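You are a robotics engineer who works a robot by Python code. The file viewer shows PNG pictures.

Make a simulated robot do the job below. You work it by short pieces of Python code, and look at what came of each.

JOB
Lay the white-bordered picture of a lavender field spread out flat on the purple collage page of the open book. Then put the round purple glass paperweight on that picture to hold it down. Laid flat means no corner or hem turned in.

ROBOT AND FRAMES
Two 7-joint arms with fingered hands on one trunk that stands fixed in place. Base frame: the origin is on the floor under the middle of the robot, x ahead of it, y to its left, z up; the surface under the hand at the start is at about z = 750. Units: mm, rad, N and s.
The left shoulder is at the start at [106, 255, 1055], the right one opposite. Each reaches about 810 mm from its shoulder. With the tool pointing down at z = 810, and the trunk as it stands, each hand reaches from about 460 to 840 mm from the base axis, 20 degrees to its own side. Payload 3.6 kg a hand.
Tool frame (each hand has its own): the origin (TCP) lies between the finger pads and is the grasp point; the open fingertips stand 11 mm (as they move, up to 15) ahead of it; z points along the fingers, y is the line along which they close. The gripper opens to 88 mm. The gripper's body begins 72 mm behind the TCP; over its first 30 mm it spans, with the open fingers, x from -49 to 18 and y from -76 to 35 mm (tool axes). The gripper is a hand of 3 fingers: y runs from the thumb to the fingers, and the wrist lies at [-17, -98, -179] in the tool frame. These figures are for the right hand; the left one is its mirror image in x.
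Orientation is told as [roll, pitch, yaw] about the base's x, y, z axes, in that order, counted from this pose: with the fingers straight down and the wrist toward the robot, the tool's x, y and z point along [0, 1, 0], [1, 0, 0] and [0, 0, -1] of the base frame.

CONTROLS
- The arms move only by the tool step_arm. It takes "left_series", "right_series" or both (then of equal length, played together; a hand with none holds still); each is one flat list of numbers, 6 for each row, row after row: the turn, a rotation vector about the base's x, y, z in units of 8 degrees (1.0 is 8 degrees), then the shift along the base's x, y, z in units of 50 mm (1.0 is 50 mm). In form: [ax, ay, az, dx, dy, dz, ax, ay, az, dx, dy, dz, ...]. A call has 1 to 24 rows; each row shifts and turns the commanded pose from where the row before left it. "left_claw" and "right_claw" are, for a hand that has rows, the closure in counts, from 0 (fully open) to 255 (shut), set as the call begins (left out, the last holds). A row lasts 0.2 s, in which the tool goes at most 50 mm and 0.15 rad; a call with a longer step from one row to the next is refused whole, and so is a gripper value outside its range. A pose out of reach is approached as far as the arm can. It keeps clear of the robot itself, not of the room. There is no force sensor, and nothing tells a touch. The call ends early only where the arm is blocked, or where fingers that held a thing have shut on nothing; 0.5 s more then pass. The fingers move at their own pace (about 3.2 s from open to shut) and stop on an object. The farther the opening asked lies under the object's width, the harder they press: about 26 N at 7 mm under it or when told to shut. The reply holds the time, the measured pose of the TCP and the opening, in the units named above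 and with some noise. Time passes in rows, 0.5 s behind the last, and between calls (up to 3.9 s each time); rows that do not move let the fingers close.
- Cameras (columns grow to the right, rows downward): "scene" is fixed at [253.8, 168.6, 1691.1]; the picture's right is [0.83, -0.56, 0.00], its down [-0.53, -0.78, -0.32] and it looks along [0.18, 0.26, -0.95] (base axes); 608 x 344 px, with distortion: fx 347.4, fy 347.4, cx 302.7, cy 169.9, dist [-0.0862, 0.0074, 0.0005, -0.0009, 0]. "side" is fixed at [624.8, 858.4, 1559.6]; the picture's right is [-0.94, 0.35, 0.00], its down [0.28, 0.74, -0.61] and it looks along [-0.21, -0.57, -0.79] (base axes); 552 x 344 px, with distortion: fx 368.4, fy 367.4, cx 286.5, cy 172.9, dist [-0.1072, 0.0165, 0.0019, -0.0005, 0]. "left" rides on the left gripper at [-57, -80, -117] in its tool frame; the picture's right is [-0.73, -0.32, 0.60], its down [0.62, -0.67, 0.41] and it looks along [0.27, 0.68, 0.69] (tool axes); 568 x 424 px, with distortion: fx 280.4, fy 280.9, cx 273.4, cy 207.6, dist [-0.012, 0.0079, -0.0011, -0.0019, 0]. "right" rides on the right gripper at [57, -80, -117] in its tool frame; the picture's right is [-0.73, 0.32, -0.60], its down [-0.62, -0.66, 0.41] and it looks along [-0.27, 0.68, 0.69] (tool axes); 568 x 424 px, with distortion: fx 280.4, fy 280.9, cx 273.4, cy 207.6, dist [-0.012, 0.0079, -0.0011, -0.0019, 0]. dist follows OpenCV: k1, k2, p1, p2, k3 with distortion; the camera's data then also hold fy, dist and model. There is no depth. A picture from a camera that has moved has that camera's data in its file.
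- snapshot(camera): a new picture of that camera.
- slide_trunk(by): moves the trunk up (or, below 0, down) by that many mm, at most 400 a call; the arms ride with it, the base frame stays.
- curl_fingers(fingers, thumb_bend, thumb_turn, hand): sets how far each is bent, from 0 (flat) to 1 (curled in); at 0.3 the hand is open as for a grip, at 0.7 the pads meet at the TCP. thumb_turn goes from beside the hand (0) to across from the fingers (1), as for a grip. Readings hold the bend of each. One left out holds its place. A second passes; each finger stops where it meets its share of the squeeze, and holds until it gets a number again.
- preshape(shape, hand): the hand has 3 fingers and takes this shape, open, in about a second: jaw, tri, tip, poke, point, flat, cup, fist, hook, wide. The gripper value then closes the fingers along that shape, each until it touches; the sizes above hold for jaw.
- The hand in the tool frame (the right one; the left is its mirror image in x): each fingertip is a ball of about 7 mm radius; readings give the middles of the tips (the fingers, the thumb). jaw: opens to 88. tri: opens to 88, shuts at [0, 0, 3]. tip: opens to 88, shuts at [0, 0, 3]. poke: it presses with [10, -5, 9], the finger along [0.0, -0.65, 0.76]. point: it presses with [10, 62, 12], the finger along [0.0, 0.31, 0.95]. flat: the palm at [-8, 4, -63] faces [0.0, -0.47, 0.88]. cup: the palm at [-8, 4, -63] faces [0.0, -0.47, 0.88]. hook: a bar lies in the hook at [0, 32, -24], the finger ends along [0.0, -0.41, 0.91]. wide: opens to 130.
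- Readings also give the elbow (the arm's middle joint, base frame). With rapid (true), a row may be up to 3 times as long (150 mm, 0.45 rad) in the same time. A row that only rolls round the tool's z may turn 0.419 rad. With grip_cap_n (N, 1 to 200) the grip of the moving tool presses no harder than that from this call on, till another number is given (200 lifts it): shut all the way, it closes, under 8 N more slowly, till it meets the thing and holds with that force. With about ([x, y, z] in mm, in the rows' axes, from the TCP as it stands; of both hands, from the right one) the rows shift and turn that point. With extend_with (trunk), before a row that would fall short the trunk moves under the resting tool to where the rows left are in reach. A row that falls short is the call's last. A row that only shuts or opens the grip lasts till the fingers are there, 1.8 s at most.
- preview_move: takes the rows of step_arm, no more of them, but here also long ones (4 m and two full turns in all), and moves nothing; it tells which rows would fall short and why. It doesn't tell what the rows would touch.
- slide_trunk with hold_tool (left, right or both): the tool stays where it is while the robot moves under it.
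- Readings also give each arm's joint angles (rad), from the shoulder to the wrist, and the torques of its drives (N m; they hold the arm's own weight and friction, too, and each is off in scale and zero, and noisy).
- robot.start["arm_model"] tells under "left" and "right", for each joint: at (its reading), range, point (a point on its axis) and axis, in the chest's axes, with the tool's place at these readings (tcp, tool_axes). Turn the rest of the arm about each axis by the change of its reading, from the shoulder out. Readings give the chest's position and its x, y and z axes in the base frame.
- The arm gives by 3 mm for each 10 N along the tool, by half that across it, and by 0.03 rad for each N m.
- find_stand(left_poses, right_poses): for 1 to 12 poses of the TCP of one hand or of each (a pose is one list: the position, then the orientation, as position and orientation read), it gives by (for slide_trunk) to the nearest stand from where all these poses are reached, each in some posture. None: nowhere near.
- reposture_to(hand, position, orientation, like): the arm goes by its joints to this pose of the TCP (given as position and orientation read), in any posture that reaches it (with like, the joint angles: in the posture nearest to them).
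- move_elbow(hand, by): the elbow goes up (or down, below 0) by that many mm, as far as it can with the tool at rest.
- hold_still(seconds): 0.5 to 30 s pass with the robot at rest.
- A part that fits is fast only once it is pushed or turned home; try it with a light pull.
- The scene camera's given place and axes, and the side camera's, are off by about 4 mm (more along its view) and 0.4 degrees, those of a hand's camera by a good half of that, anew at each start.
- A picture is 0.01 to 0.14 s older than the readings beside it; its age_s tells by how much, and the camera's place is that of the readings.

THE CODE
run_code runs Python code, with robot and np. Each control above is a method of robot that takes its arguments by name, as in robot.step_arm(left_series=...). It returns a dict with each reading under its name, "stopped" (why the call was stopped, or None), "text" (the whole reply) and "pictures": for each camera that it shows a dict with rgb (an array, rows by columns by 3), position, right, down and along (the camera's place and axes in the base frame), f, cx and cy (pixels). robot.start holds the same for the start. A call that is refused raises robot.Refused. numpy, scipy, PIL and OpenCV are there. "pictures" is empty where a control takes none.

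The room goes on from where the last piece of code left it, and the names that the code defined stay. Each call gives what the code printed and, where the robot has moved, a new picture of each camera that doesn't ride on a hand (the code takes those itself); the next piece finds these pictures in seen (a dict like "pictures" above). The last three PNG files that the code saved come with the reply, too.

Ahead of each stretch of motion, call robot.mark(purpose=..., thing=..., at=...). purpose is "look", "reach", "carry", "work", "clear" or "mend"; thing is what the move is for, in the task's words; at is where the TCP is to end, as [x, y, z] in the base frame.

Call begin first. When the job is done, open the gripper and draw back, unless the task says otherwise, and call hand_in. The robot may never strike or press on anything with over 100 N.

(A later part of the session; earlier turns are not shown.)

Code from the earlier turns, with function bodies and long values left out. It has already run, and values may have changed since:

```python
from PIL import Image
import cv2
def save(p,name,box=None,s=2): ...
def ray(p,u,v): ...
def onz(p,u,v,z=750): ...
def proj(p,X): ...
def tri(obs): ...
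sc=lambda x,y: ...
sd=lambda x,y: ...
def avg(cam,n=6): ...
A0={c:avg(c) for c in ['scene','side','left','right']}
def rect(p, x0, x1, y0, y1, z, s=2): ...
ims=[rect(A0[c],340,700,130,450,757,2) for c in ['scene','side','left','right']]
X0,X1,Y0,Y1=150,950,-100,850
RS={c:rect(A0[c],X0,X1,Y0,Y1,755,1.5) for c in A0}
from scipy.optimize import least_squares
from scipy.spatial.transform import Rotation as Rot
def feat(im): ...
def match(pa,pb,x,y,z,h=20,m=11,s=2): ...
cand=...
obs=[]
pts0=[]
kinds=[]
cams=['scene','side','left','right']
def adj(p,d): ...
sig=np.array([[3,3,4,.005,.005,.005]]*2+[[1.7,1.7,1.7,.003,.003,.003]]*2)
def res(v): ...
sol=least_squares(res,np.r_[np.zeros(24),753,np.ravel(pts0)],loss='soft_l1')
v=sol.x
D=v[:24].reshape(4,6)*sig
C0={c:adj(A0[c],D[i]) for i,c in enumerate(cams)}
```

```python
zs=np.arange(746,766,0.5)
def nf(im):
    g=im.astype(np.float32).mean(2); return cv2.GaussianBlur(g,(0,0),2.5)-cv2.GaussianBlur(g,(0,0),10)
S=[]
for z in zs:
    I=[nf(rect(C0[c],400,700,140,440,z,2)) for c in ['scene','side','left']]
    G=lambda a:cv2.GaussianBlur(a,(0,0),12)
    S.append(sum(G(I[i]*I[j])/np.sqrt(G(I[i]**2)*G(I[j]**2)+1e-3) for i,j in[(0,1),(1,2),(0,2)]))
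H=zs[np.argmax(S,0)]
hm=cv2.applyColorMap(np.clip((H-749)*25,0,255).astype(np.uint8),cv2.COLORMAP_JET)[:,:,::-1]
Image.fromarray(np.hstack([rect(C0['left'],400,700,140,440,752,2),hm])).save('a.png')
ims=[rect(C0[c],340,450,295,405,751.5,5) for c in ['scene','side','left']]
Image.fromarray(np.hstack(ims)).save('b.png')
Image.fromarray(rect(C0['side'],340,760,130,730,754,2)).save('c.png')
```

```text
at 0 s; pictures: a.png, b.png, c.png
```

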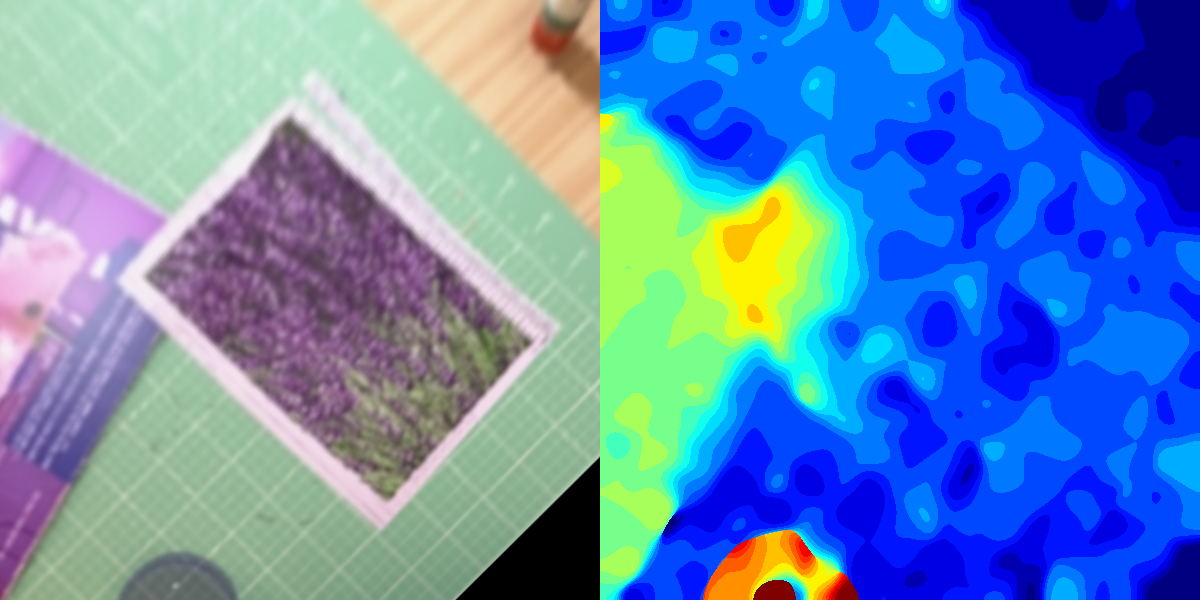

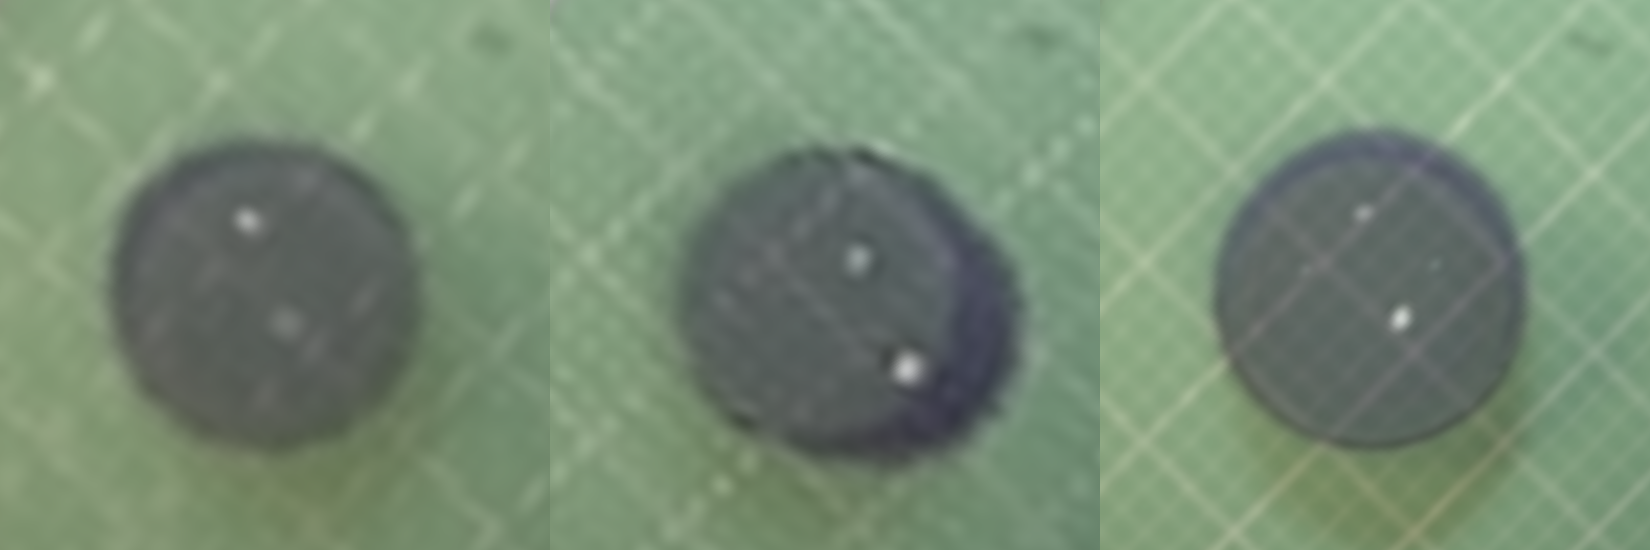

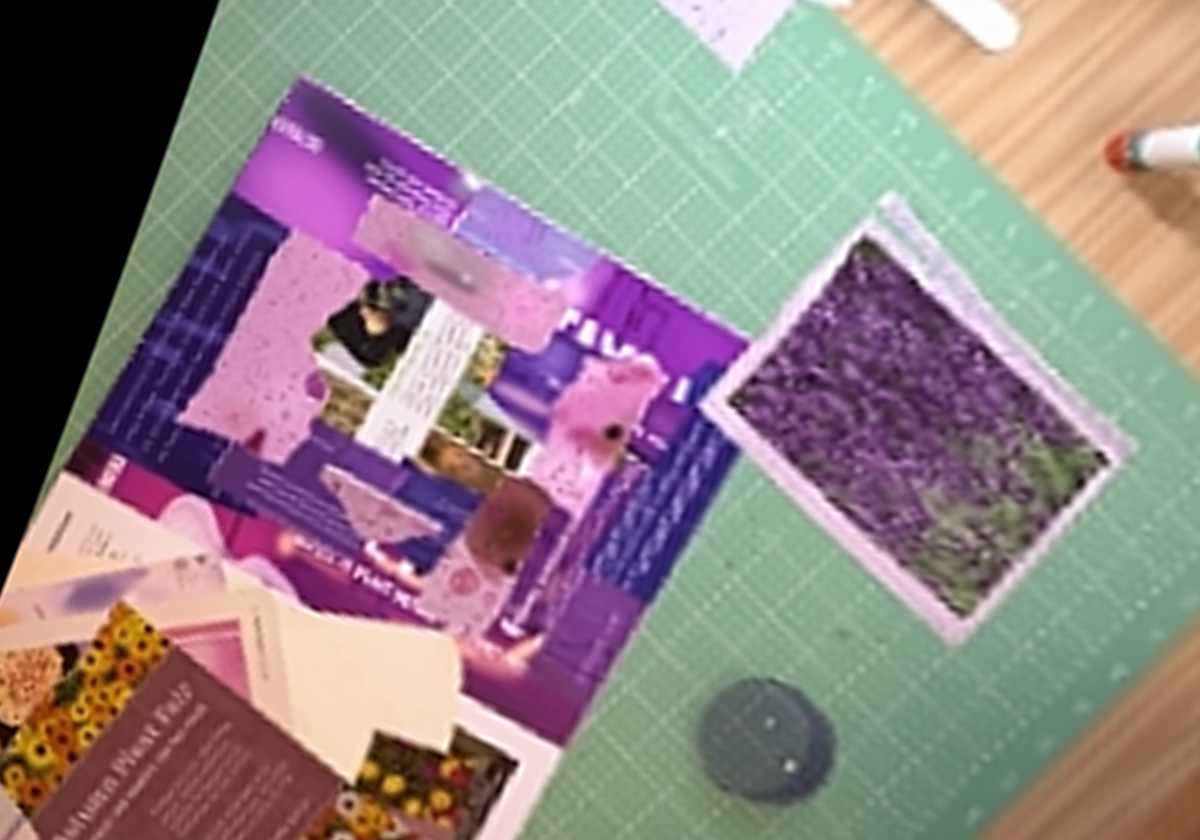

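```python
def rows_from(poses,start):
    out=[];p0,R0=start
    for p,R in poses:
        out+=list((R*R0.inv()).as_rotvec()/np.radians(8))+list((np.array(p,float)-p0)/50)
        p0,R0=np.array(p,float),R
    return [float(a) for a in out]
Y=lambda d:Rot.from_euler('z',d,degrees=True)
cmd=(np.array([374.4,433.6,1053.4]),Y(0))
for y0,y1,y2,y3 in [(0,13,13,13),(0,13,-30,0),(-13,0,-45,-10),(-13,0,-20,-20)]:
    way=[((564,357,800),Y(y0)),((564,357,765),Y(y0)),((558,480,765),Y(y0)),((551,602,765),Y(y1)),((551,602,830),Y(y1)),((391,351,830),Y(y2)),((391,351,764),Y(y2)),((391,351,810),Y(y2)),((554,514,810),Y(y3)),((554,514,768),Y(y3)),((520,500,900),Y(y3))]
    r=robot.preview_move(left_series=rows_from(way,cmd));print(y0,y1,y2,y3,r['text'],[k for k in r])
```

```text
0 13 13 13 left hand would fall short: row 6, 7, 8 (row 6: joint 4 at its end (1 is at the shoulder); short by 38.0 mm and 0.0 rad; another posture of the arm reaches the last pose; with extend_with the robot looks for a place from which the rows are in reach)
left fingertips at the last pose, as now bent (base frame): [[572.0, 500.0, 898.0], [567.0, 519.0, 898.0], [470.0, 486.0, 900.0]] ['stopped', 'text', 'left hand would fall short', 'left fingertips at the last pose, as now bent (base frame)', 'pictures']
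0 13 -30 0 every row is in reach
left fingertips at the last pose, as now bent (base frame): [[571.0, 488.0, 898.0], [571.0, 508.0, 898.0], [469.0, 498.0, 900.0]] ['stopped', 'text', 'every row is in reach', 'left fingertips at the last pose, as now bent (base frame)', 'pictures']
-13 0 -45 -10 every row is in reach
left fingertips at the last pose, as now bent (base frame): [[568.0, 479.0, 898.0], [572.0, 499.0, 898.0], [469.0, 507.0, 900.0]] ['stopped', 'text', 'every row is in reach', 'left fingertips at the last pose, as now bent (base frame)', 'pictures']
-13 0 -20 -20 every row is in reach
left fingertips at the last pose, as now bent (base frame): [[564.0, 471.0, 898.0], [571.0, 490.0, 898.0], [472.0, 515.0, 900.0]] ['stopped', 'text', 'every row is in reach', 'left fingertips at the last pose, as now bent (base frame)', 'pictures']
at 0 s; pictures: scene, side
```

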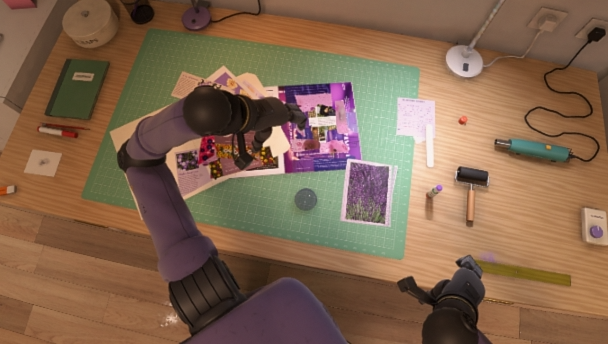

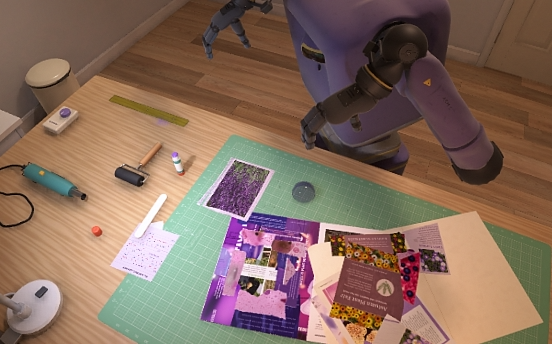

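```python
def ease(t): return t*t*(3-2*t)
def bez(ctrl,t):
    c=[np.array(a,float) for a in ctrl]
    while len(c)>1:c=[(1-t)*a+t*b for a,b in zip(c[:-1],c[1:])]
    return c[0]
def path(ctrl,R1,n,start=None,e=ease):
    p0,R0=start or cmd
    rv=(R1*R0.inv()).as_rotvec()
    return [(bez([p0]+list(ctrl),e(i/n)),Rot.from_rotvec(rv*e(i/n))*R0) for i in range(1,n+1)]
LOG=[]
def show(r):
    for k in ['stopped','time_s','left_position','left_orientation','left_gripper_width','left_bend','left_fingertips','left_joint angles','left_joint torques','left_elbow','chest position']: print(k,r.get(k))
def go(poses,**kw):
    global cmd
    r=robot.step_arm(left_series=rows_from(poses,cmd),**kw)
    cmd=(np.array(poses[-1][0],float),poses[-1][1]);LOG.append((cmd,r));print('cmd',cmd[0]);show(r);return r
robot.mark(purpose='reach',thing='white-bordered picture of a lavender field',at=[563,355,765])
r=go(path([(530,368,950),(563,355,850),(563,355,785)],Y(-13),16),left_claw=218)
print(r['text'])
A1={c:avg(c,4) for c in ['left','side']}
save(A1['left'],'a.png',None,2);save(A1['side'],'b.png',(160,130,380,344),5)
```

```text
cmd [563. 355. 785.]
stopped None
time_s 4.2
left_position [563.1, 353.6, 785.8]
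left_orientation [0.004, -0.002, -0.224]
left_gripper_width 13.9
left_bend [0.65, 0.64, 1.0]
left_fingertips [[-10.0, 13.1, 3.3], [9.4, 12.9, 2.9], [0.0, -15.4, 1.6]]
left_joint angles [-0.812, 2.061, 0.585, 1.904, 1.059, -0.499, 0.908]
left_joint torques [14.37, 6.42, 7.41, -0.77, -0.18, 0.39, 0.03]
left_elbow [255.0, 523.7, 1118.1]
chest position [90.1, 1.8, 1059.7]
time_s: 4.2
left_position: [563.1, 353.6, 785.8]
left_orientation: [0.004, -0.002, -0.224]
left_gripper_width: 13.9
left_shape: jaw
left_bend: [0.65, 0.64, 1.0]
left_fingertips: [[-10.0, 13.1, 3.3], [9.4, 12.9, 2.9], [0.0, -15.4, 1.6]]
left_joint angles: [-0.812, 2.061, 0.585, 1.904, 1.059, -0.499, 0.908]
left_joint torques: [14.37, 6.42, 7.41, -0.77, -0.18, 0.39, 0.03]
left_elbow: [255.0, 523.7, 1118.1]
right_position: [476.5, 18.3, 1010.2]
right_orientation: [-0.002, 0.002, 0.0]
right_gripper_width: 87.7
right_shape: jaw
right_bend: [0.3, 0.3, 0.97]
right_fingertips: [[10.3, 51.8, 2.4], [-10.2, 50.8, 3.4], [0.7, -50.3, 1.0]]
right_joint angles: [2.135, 0.194, -1.449, 1.908, -1.84, 1.724, -1.468]
right_joint torques: [12.89, 1.28, 5.02, -1.89, -0.55, 0.01, 0.1]
right_elbow: [397.8, -285.3, 1160.5]
left joints allow a turn about the tool's z of: [0.0, -2.269]
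trunk travel left (down, up): [-201.0, 557.0]
chest position: [90.1, 1.8, 1059.7]
chest axes: [[0.974, -0.0003, -0.2264], [0.0, 1.0, -0.0011], [0.2264, 0.0011, 0.974]]
at 4 s; pictures: scene, side, a.png, b.png
```

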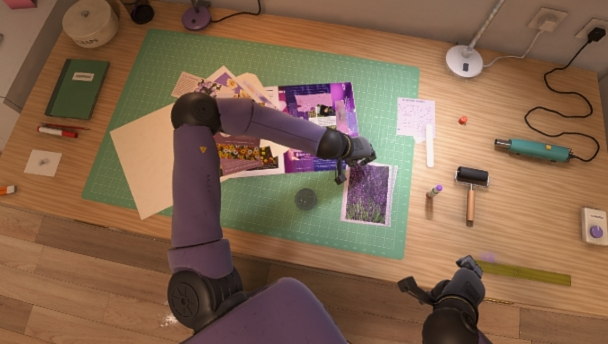

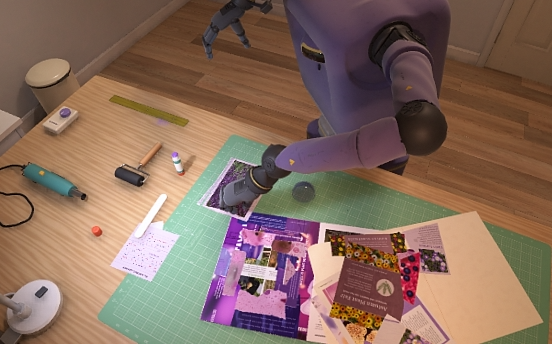

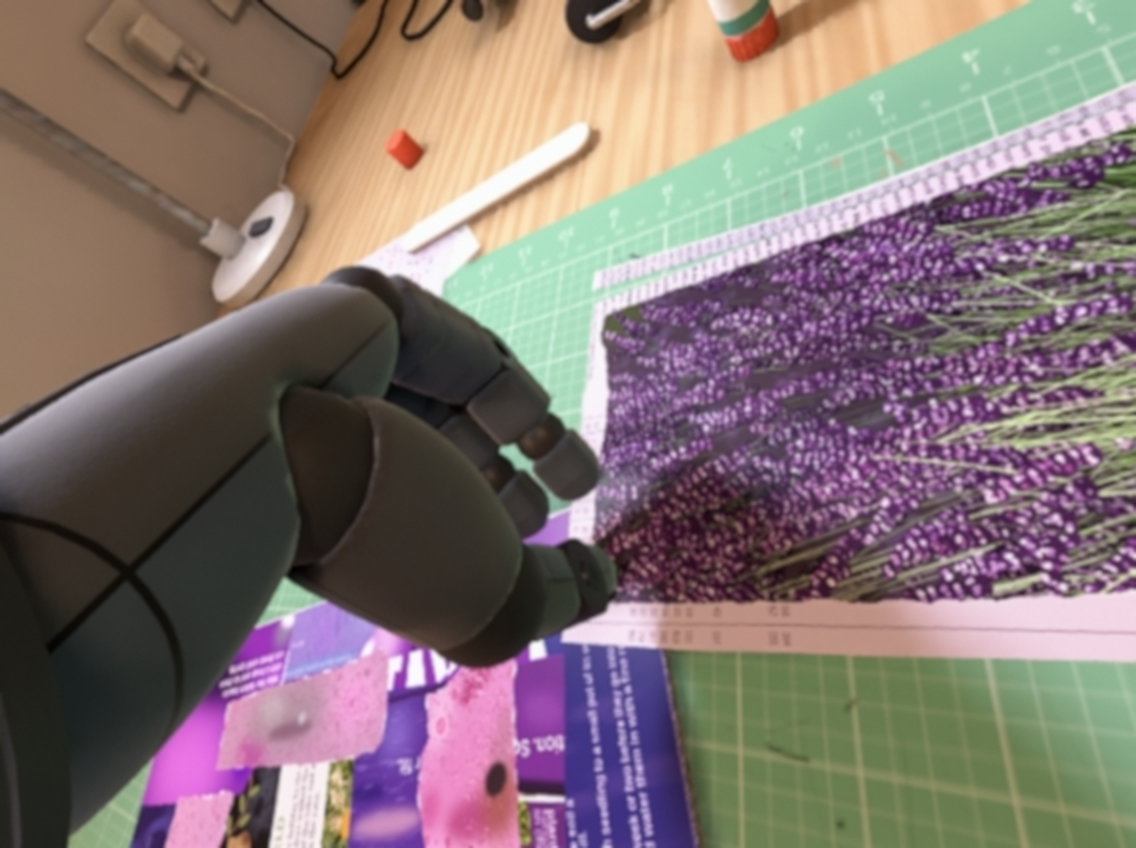

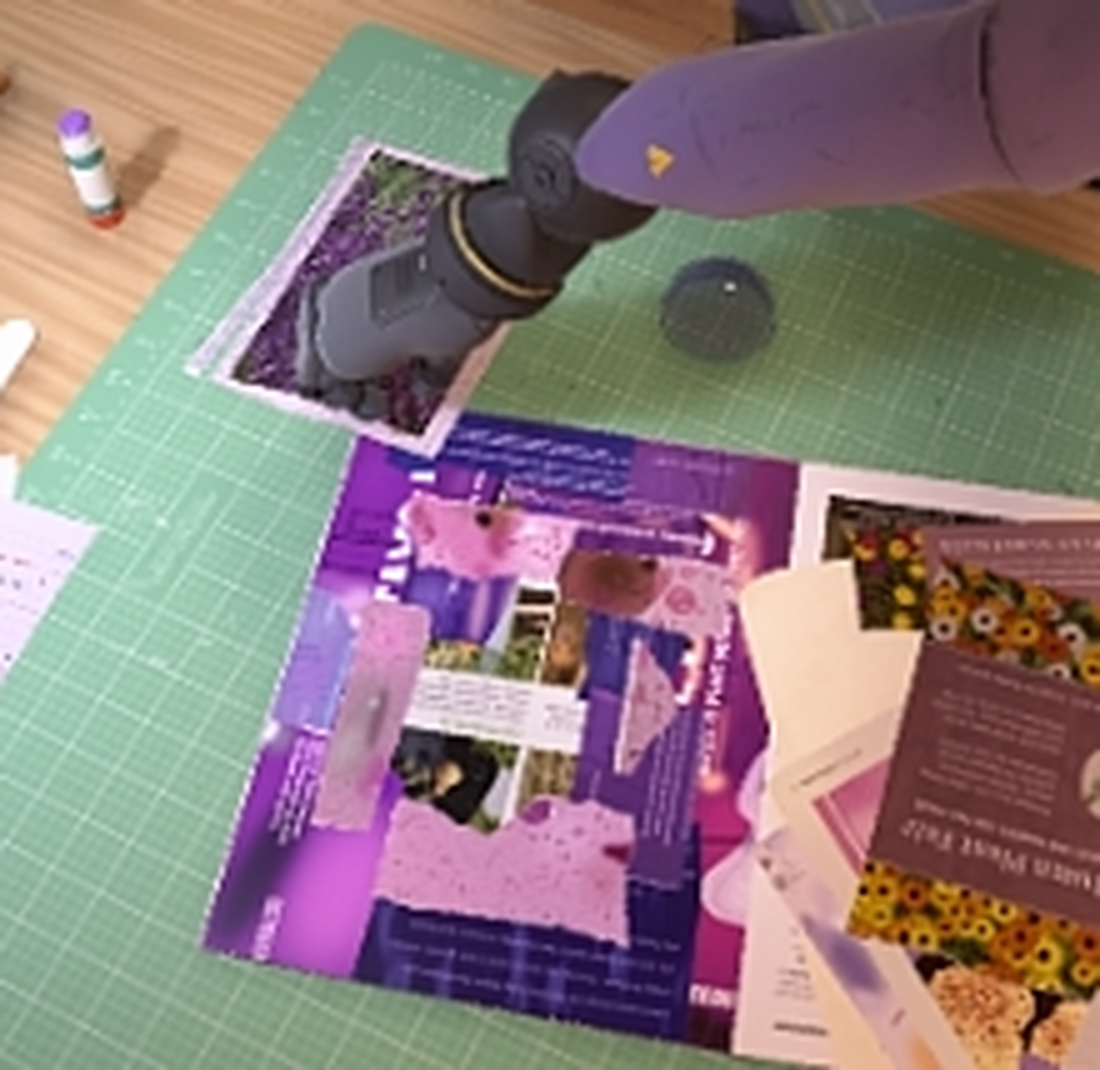

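```python
def axes(p): return np.stack([p['right'],p['down'],p['along']],1)
def adjL(p,d):
    T=axes(p)@axes(A0['left']).T
    return adj(p,np.r_[T@d[:3],T@d[3:]])
L1=adjL(A1['left'],D[2])
Image.fromarray(np.hstack([rect(C0['left'],440,800,150,500,752,2.2),rect(L1,440,800,150,500,752,2.2)])).save('a.png')
obs2=list(obs);pts2=list(v[25:].reshape(-1,3));kinds2=list(kinds)
for kind,L in {'mat':[(658,290),(630,275),(600,250),(570,225),(530,255),(510,300),(545,270),(520,280),(690,275),(655,238)],'tab':[(745,235),(680,168)],'pic':[(545,355),(530,335),(570,320),(600,310)],'page':[(540,385),(550,430),(530,410),(570,430),(595,450),(620,490)]}.items():
    for x,y in L:
        z=754.5 if kind=='page' else 752
        if (x,y)==(680,168):continue
        o={'left':proj(C0['left'],[x,y,z])[0]}
        for c,p in [('L1',L1),('side',C0['side']),('scene',C0['scene'])]:
            m=match(C0['left'],p,x,y,z,h=14,m=6)
            if m and m[1]>0.7:o[c]=proj(p,m[0])[0]
        if 'L1' in o: obs2.append(o);pts2.append([x,y,z]);kinds2.append(kind)
def res2(v):
    D=v[:24].reshape(4,6)*sig;zm=v[24];X=v[37:].reshape(-1,3)
    C={c:adj(A0[c],D[i]) for i,c in enumerate(cams)}
    sg=np.array([.4,.4,.4,.002,.002,.002])
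    C['left']=adj(C['left'],v[25:31]*sg)
    C['L1']=adj(adjL(A1['left'],D[2]),v[31:37]*sg)
    r=list(v[:24])+list(v[25:37])
    for o,x,k in zip(obs2,X,kinds2):
        for c,uv in o.items(): r+=list((proj(C[c],x)[0]-uv)/(0.4 if c=='L1' else 0.2))
        if k=='mat': r.append((x[2]-zm)/0.5)
    return np.array(r)
sol2=least_squares(res2,np.r_[v[:25],np.zeros(12),np.ravel(pts2)],loss='soft_l1')
w=sol2.x;D2=w[:24].reshape(4,6)*sig;print(w[:24].reshape(4,6),w[24:37], np.sqrt(np.linalg.inv(sol2.jac.T@sol2.jac)[24,24]))
for o,x,k in list(zip(obs2,w[37:].reshape(-1,3),kinds2))[len(obs):]:print(k,x,list(o))
# overlay fingertips
R0t=np.array([[0,1,0],[1,0,0],[0,0,-1]]).T
def tips(r): return np.array(r['left_position'])+(Rot.from_euler('xyz',r['left_orientation']).as_matrix()@R0t@np.array(r['left_fingertips']).T).T
L1=adjL(A1['left'],D2[2])
im=cv2.resize(np.asarray(A1['left']['rgb']).astype(np.uint8),None,fx=6,fy=6,interpolation=cv2.INTER_CUBIC)
for t in tips(r):
    for p,col in [(L1,(0,255,0)),(A1['left'],(255,0,0))]:
        uv=proj(p,t)[0];rad=7*280/((t-p['position'])@p['along'])
        cv2.circle(im,tuple(int(a) for a in (uv+.5)*6),int(rad*6),col,1)
Image.fromarray(im[1100:2100,1300:2300]).save('b.png');print(tips(r))
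```

```text
[[ 0.3 -1.4 -1.7  0.7  0.2 -0.6]
 [ 0.2 -1.  -0.9  0.1  0.2 -0.1]
 [ 0.2  1.1  0.4 -1.4  1.   0.4]
 [-0.2  1.3  0.3  0.2 -0.1  0.5]] [754.   -1.    0.5   0.1  -0.4   1.5  -0.1   0.9  -0.4  -0.   -0.3  -0.3
   0.4] 1.6383846990143334
mat [655.6 291.4 754.1] ['left', 'L1', 'side', 'scene']
mat [628.  276.5 754.3] ['left', 'L1', 'side', 'scene']
mat [598.8 251.5 753.6] ['left', 'L1', 'side', 'scene']
mat [568.6 226.8 754.1] ['left', 'L1', 'side', 'scene']
mat [528.7 256.6 754. ] ['left', 'L1', 'scene']
mat [508.7 301.6 754. ] ['left', 'L1', 'side', 'scene']
mat [543.9 271.6 753.8] ['left', 'L1', 'side', 'scene']
mat [518.7 281.5 754. ] ['left', 'L1', 'side', 'scene']
mat [688.  276.4 754. ] ['left', 'L1', 'side', 'scene']
mat [653.2 239.5 754. ] ['left', 'L1', 'side', 'scene']
tab [739.9 237.5 756.4] ['left', 'L1', 'side', 'scene']
pic [542.  356.6 756.3] ['left', 'L1', 'side', 'scene']
pic [528.  336.7 755.9] ['left', 'L1', 'side', 'scene']
pic [567.3 321.3 755.6] ['left', 'L1', 'side', 'scene']
pic [598.  311.5 754.5] ['left', 'L1', 'side', 'scene']
page [537.6 386.1 757.5] ['left', 'L1', 'side', 'scene']
page [567.5 430.9 757.7] ['left', 'L1', 'side', 'scene']
page [592.7 450.5 757.4] ['left', 'L1', 'side', 'scene']
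page [617.7 490.3 757.4] ['left', 'L1', 'side', 'scene']
[[573.7 341.  782.5]
 [577.8 359.9 783. ]
 [548.1 357.  784.2]]
at 4 s; pictures: a.png, b.png
```

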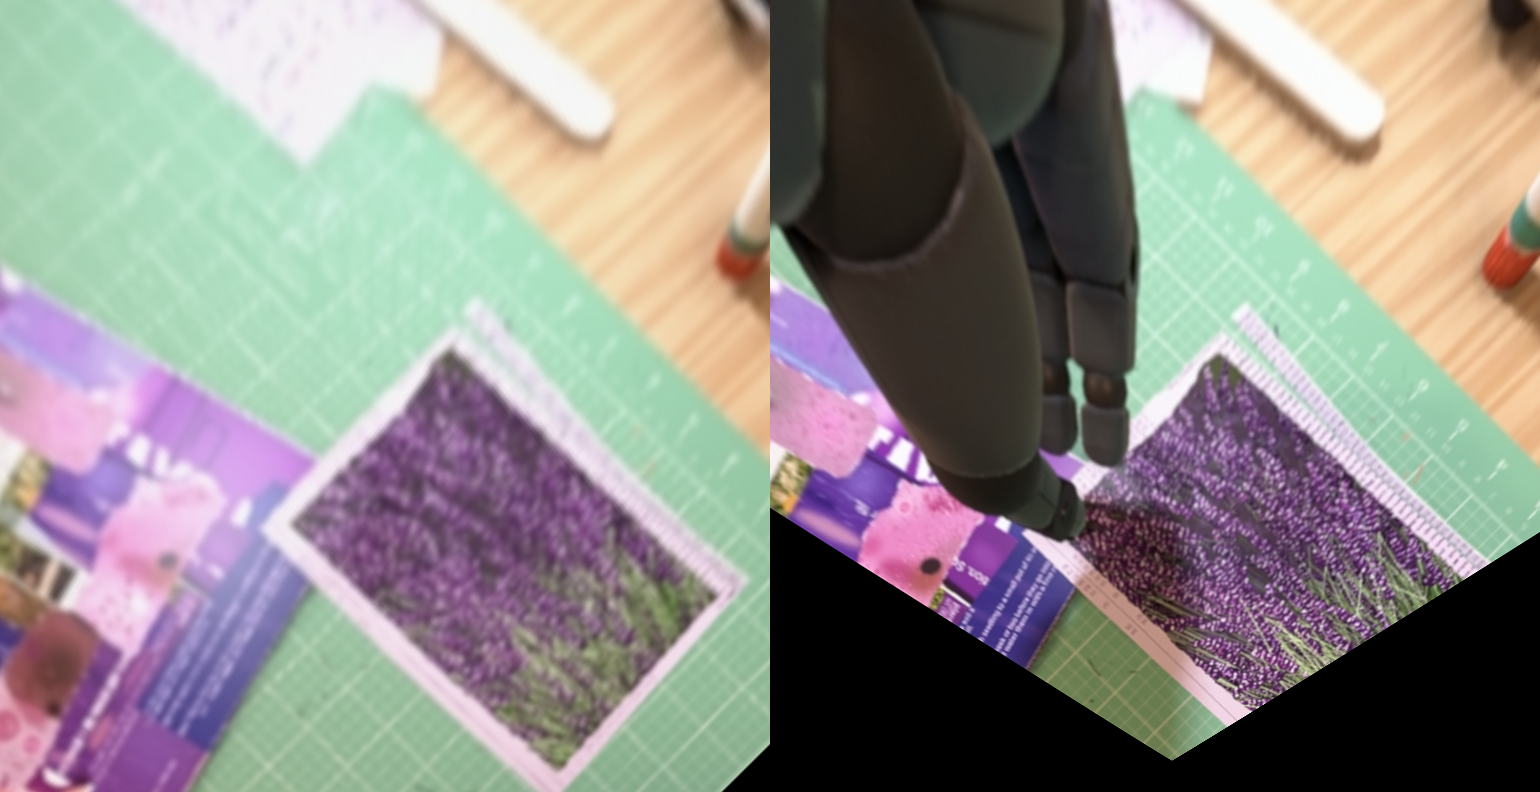

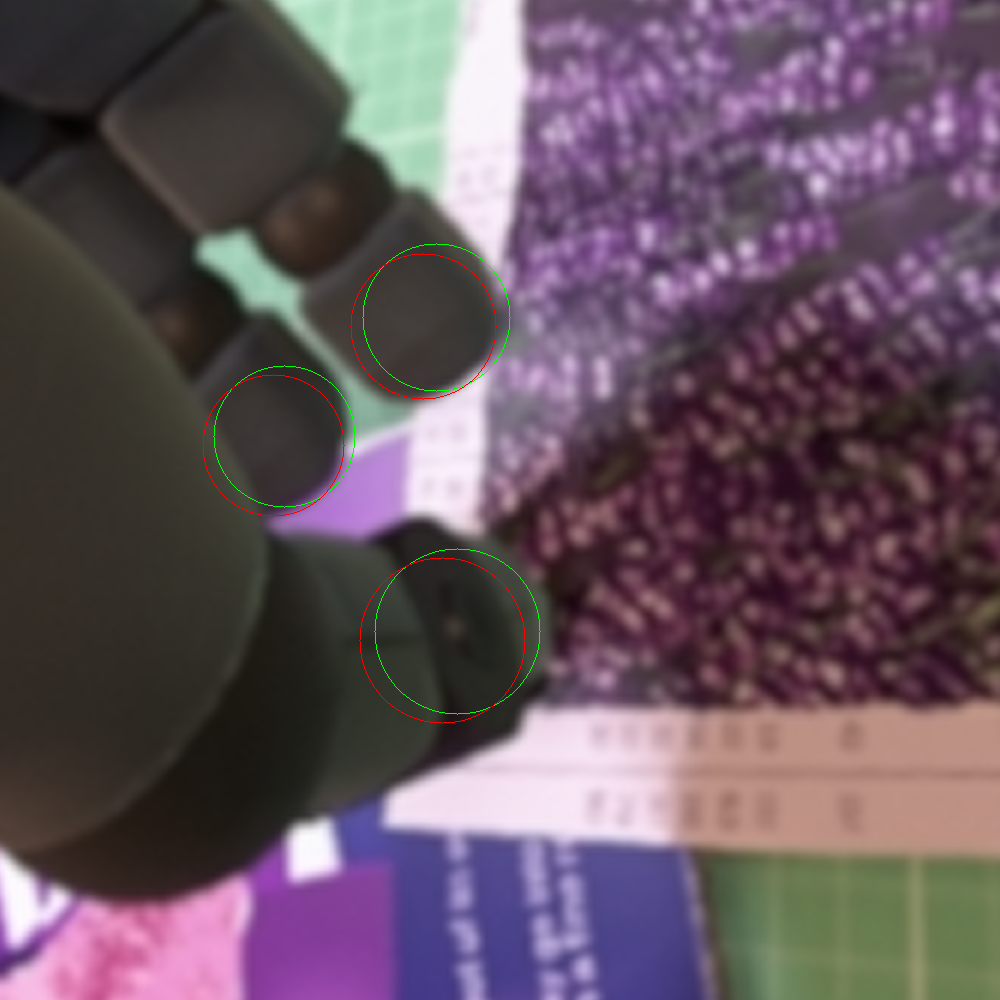

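```python
AM=robot.start['arm_model']['left']
def jac(r):
    q=np.array(r['left_joint angles'])-np.array(AM['at']);R=np.eye(3);t=np.zeros(3);ax=[];pt=[]
    for i in range(7):
        a=R@np.array(AM['axis'][i]);p=R@np.array(AM['point'][i])+t;ax.append(a);pt.append(p)
        Ri=Rot.from_rotvec(a*q[i]).as_matrix();R=Ri@R;t=Ri@(t-p)+p
    tcp=R@np.array(AM['tcp'])+t;C=np.array(r['chest axes']).T
    return np.array([C@np.cross(a,tcp-p)/1000 for a,p in zip(ax,pt)]),C@tcp+np.array(r['chest position'])
def force(r,r0):
    J,_=jac(r);d=np.array(r['left_joint torques'])-np.array(r0['left_joint torques']);W=np.array([1,1,1.5,2,5,5,5])
    return -np.linalg.lstsq(J*W[:,None],d*W,rcond=None)[0]
r_hover=r
print(np.round(jac(r)[0]*1000),jac(r)[1])
r=go(path([(560,354,775),(560,354,767)],Y(-13),5));print(force(r,r_hover))
p=avg('left',2);save(p,'a.png',(200,160,420,380),5)
```

```text
[[ 266.   -0.  454.]
 [  85. -256.   50.]
 [ 258. -217.  361.]
 [-272. -373.  -60.]
 [ -76.  -70.  -25.]
 [  64. -178.   70.]
 [   7.  -32.   10.]] [560.3 353.4 790.6]
cmd [560. 354. 767.]
stopped None
time_s 5.4
left_position [559.7, 351.9, 769.0]
left_orientation [0.001, -0.001, -0.221]
left_gripper_width 13.9
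left_bend [0.65, 0.64, 1.0]
left_fingertips [[-10.0, 13.1, 3.3], [9.4, 12.9, 2.9], [0.0, -15.4, 1.6]]
left_joint angles [-0.88, 2.063, 0.607, 1.899, 0.97, -0.487, 0.979]
left_joint torques [14.11, 6.71, 7.87, -0.84, -0.26, 0.41, 0.09]
left_elbow [261.7, 523.1, 1108.3]
chest position [90.2, 1.8, 1059.7]
[-1.   0.3  0.5]
at 5 s; pictures: scene, side, a.png
```

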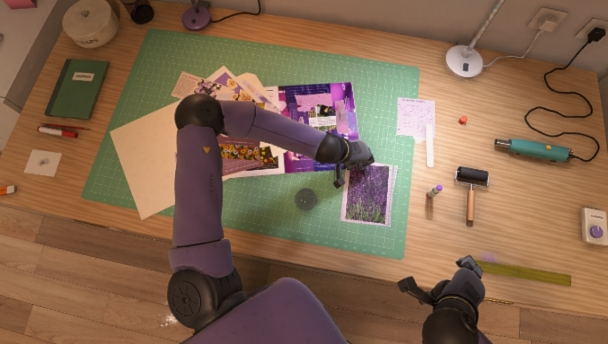

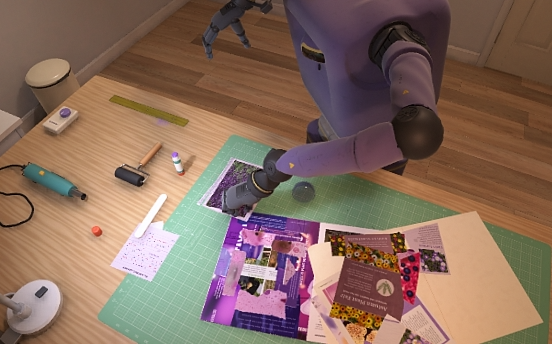

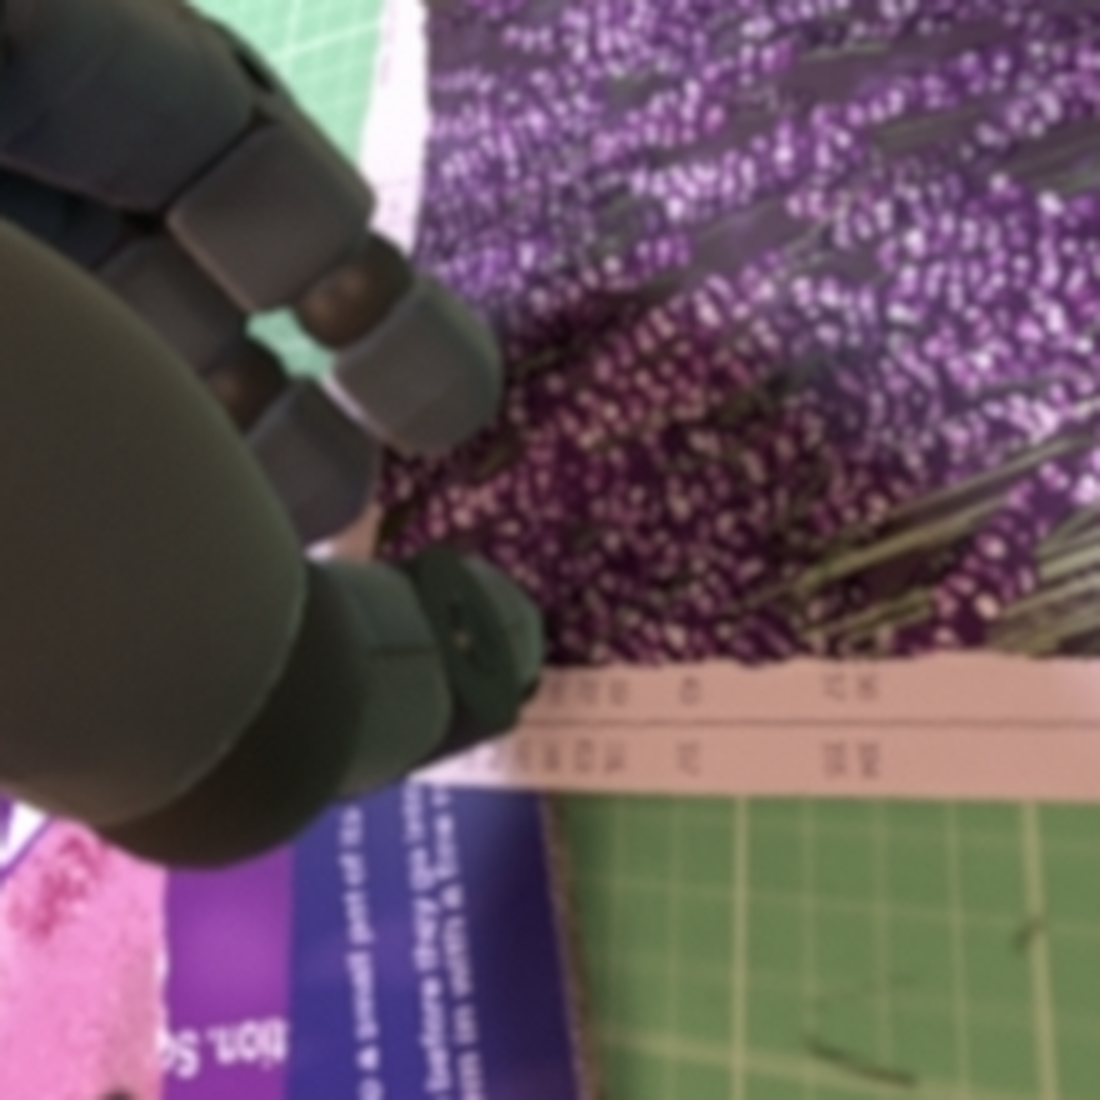

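```python
r_free=r
for i in range(3):
    r=go([(cmd[0]+[0,0.3,-2],cmd[1])]);F=force(r,r_free);print('F',F)
    if F[2]>2.5:break
p=avg('left',2);save(p,'a.png',(200,160,420,380),5)
```

```text
cmd [560.  354.3 765. ]
stopped None
time_s 5.9
left_position [559.6, 352.1, 766.9]
left_orientation [0.0, -0.003, -0.223]
left_gripper_width 13.8
left_bend [0.65, 0.64, 1.0]
left_fingertips [[-10.0, 13.1, 3.3], [9.4, 12.9, 2.9], [0.0, -15.4, 1.6]]
left_joint angles [-0.887, 2.061, 0.611, 1.897, 0.962, -0.483, 0.983]
left_joint torques [11.8, 5.32, 6.25, -1.0, -0.21, 0.25, 0.04]
left_elbow [262.1, 520.7, 1106.2]
chest position [90.0, 1.7, 1059.8]
F [-1.5  0.1  5.6]
at 6 s; pictures: scene, side, a.png
```

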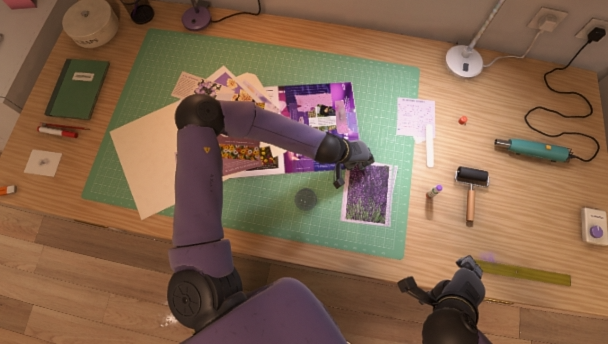

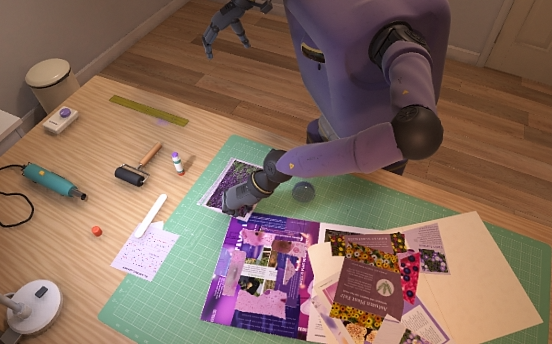

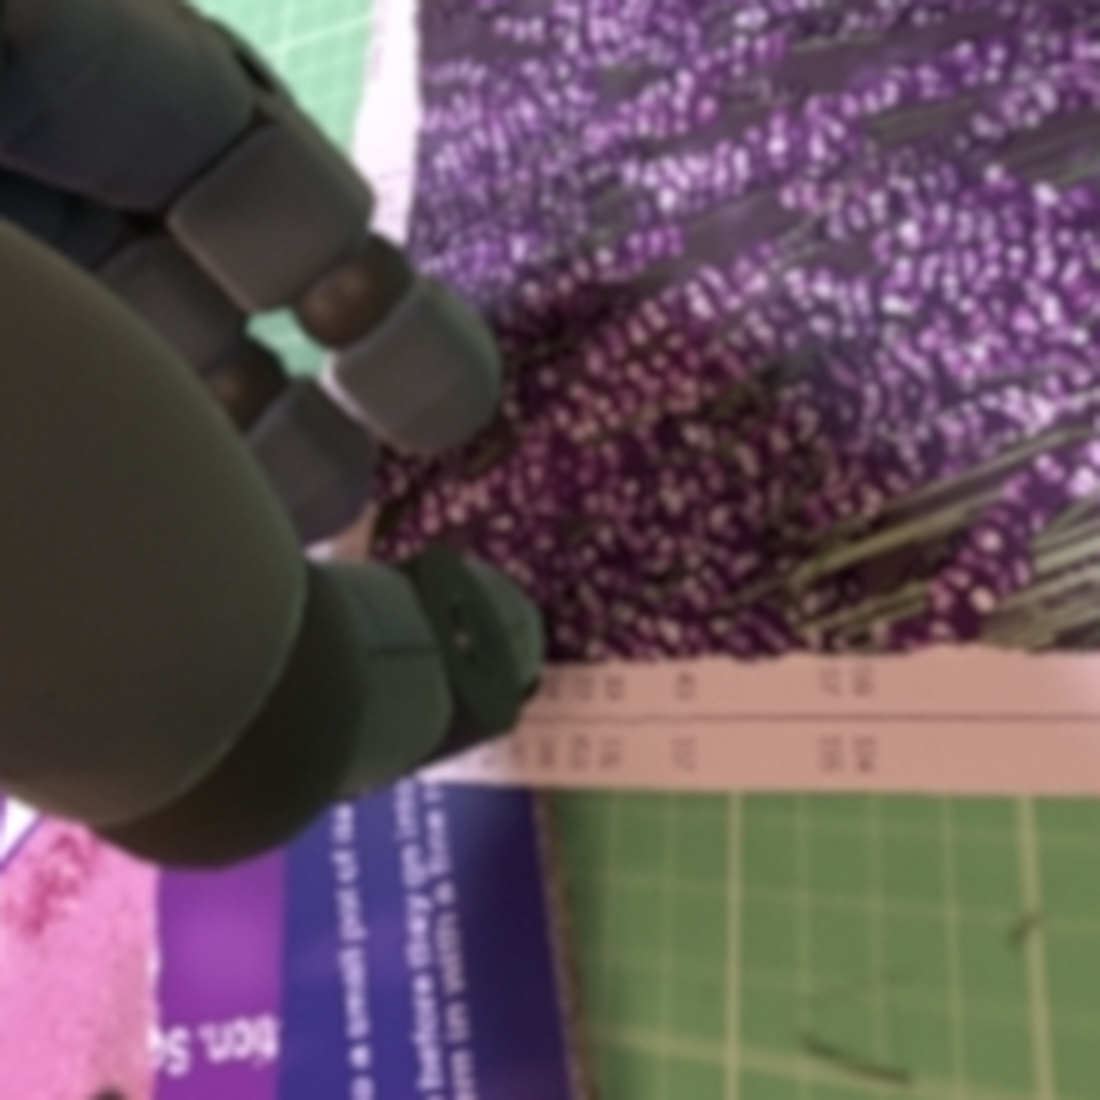

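```python
robot.mark(purpose='carry',thing='white-bordered picture of a lavender field',at=[550,598,766])
r=go(path([cmd[0]+[-1,45,0]],cmd[1],6));print('F',force(r,r_free))
C1={c:adj(A0[c],D2[i]) for i,c in enumerate(cams)}
def look():
    global Pn
    Pn={'left':adjL(avg('left',2),D2[2]),'scene':adj(avg('scene',3),D2[0]),'side':adj(avg('side',3),D2[1])}
    save(Pn['left'],'a.png',None,2)
    Image.fromarray(np.hstack([rect(Pn[c],340,760,130,730,757,1.5) for c in['scene','side']])).save('b.png')
look()
```

```text
cmd [559.  399.3 765. ]
stopped None
time_s 7.6
left_position [559.0, 395.9, 768.1]
left_orientation [-0.002, -0.001, -0.223]
left_gripper_width 11.8
left_bend [0.64, 0.65, 1.0]
left_fingertips [[-9.3, 13.6, 3.8], [10.3, 14.6, 3.8], [0.0, -15.2, 2.7]]
left_joint angles [-0.787, 2.021, 0.476, 1.82, 1.161, -0.38, 0.74]
left_joint torques [11.63, 8.14, 6.29, -1.42, -0.17, 0.31, 0.0]
left_elbow [246.1, 531.6, 1111.9]
chest position [89.9, 1.7, 1059.7]
F [-5.8  1.1  9.6]
at 8 s; pictures: scene, side, a.png, b.png
```

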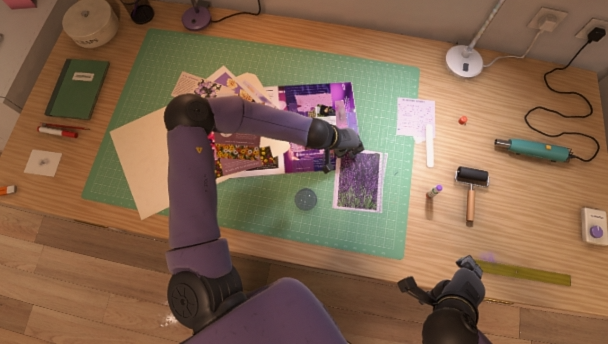

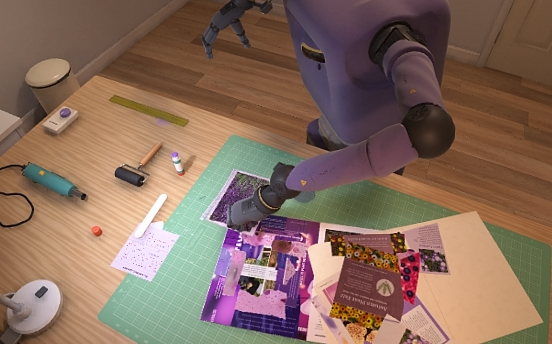

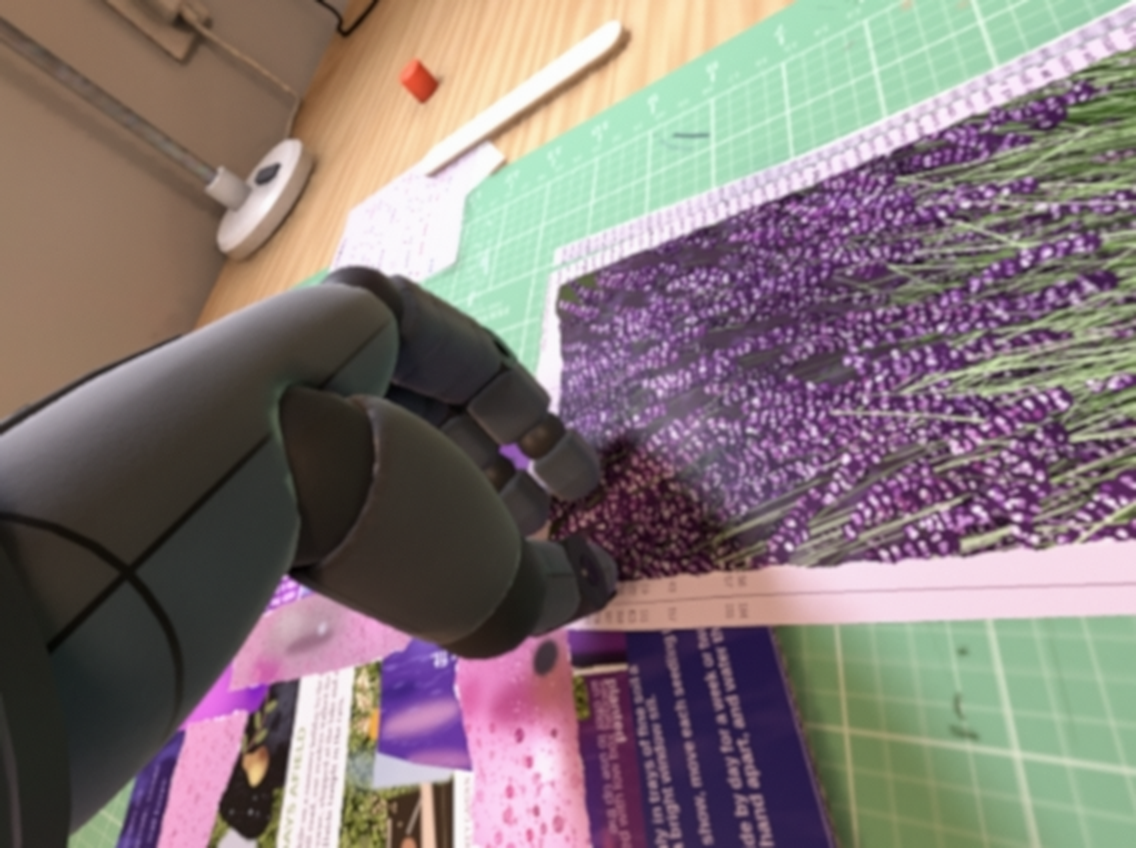

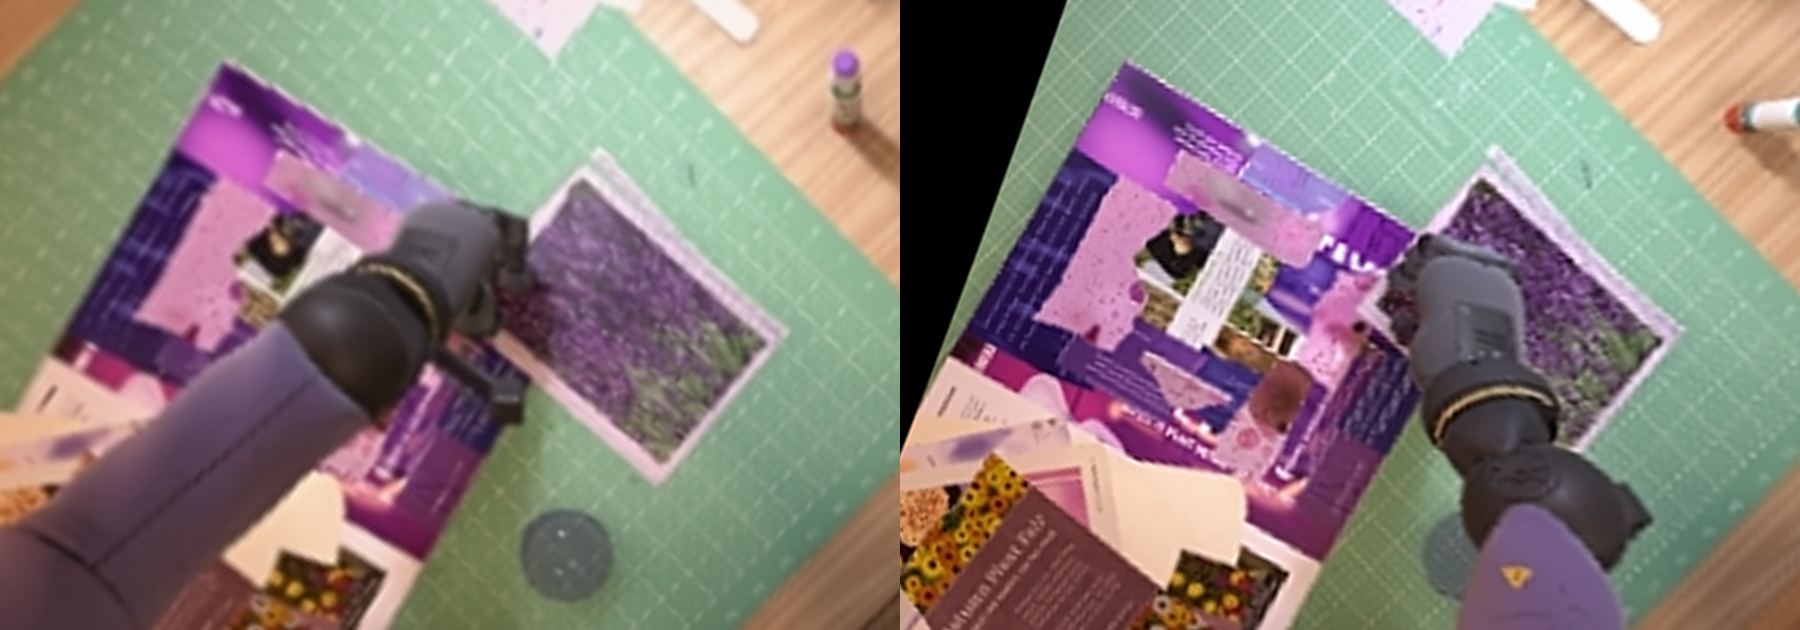

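```python
r=go(path([cmd[0]+[-1,105,0]],cmd[1],10));print('F',force(r,r_free))
look()
```

```text
cmd [558.  504.3 765. ]
stopped None
time_s 10.0
left_position [556.8, 501.0, 768.4]
left_orientation [-0.001, -0.001, -0.224]
left_gripper_width 13.3
left_bend [0.64, 0.64, 1.0]
left_fingertips [[-10.0, 14.2, 3.1], [9.3, 14.8, 2.9], [-0.3, -13.9, 2.0]]
left_joint angles [-0.799, 1.866, 0.518, 1.557, 1.864, -0.405, -0.162]
left_joint torques [9.08, 7.89, 5.35, -1.9, -0.23, 0.15, -0.1]
left_elbow [207.8, 551.3, 1085.9]
chest position [90.8, 1.2, 1057.9]
F [-5.6 -0.8 12. ]
at 10 s; pictures: scene, side, a.png, b.png
```

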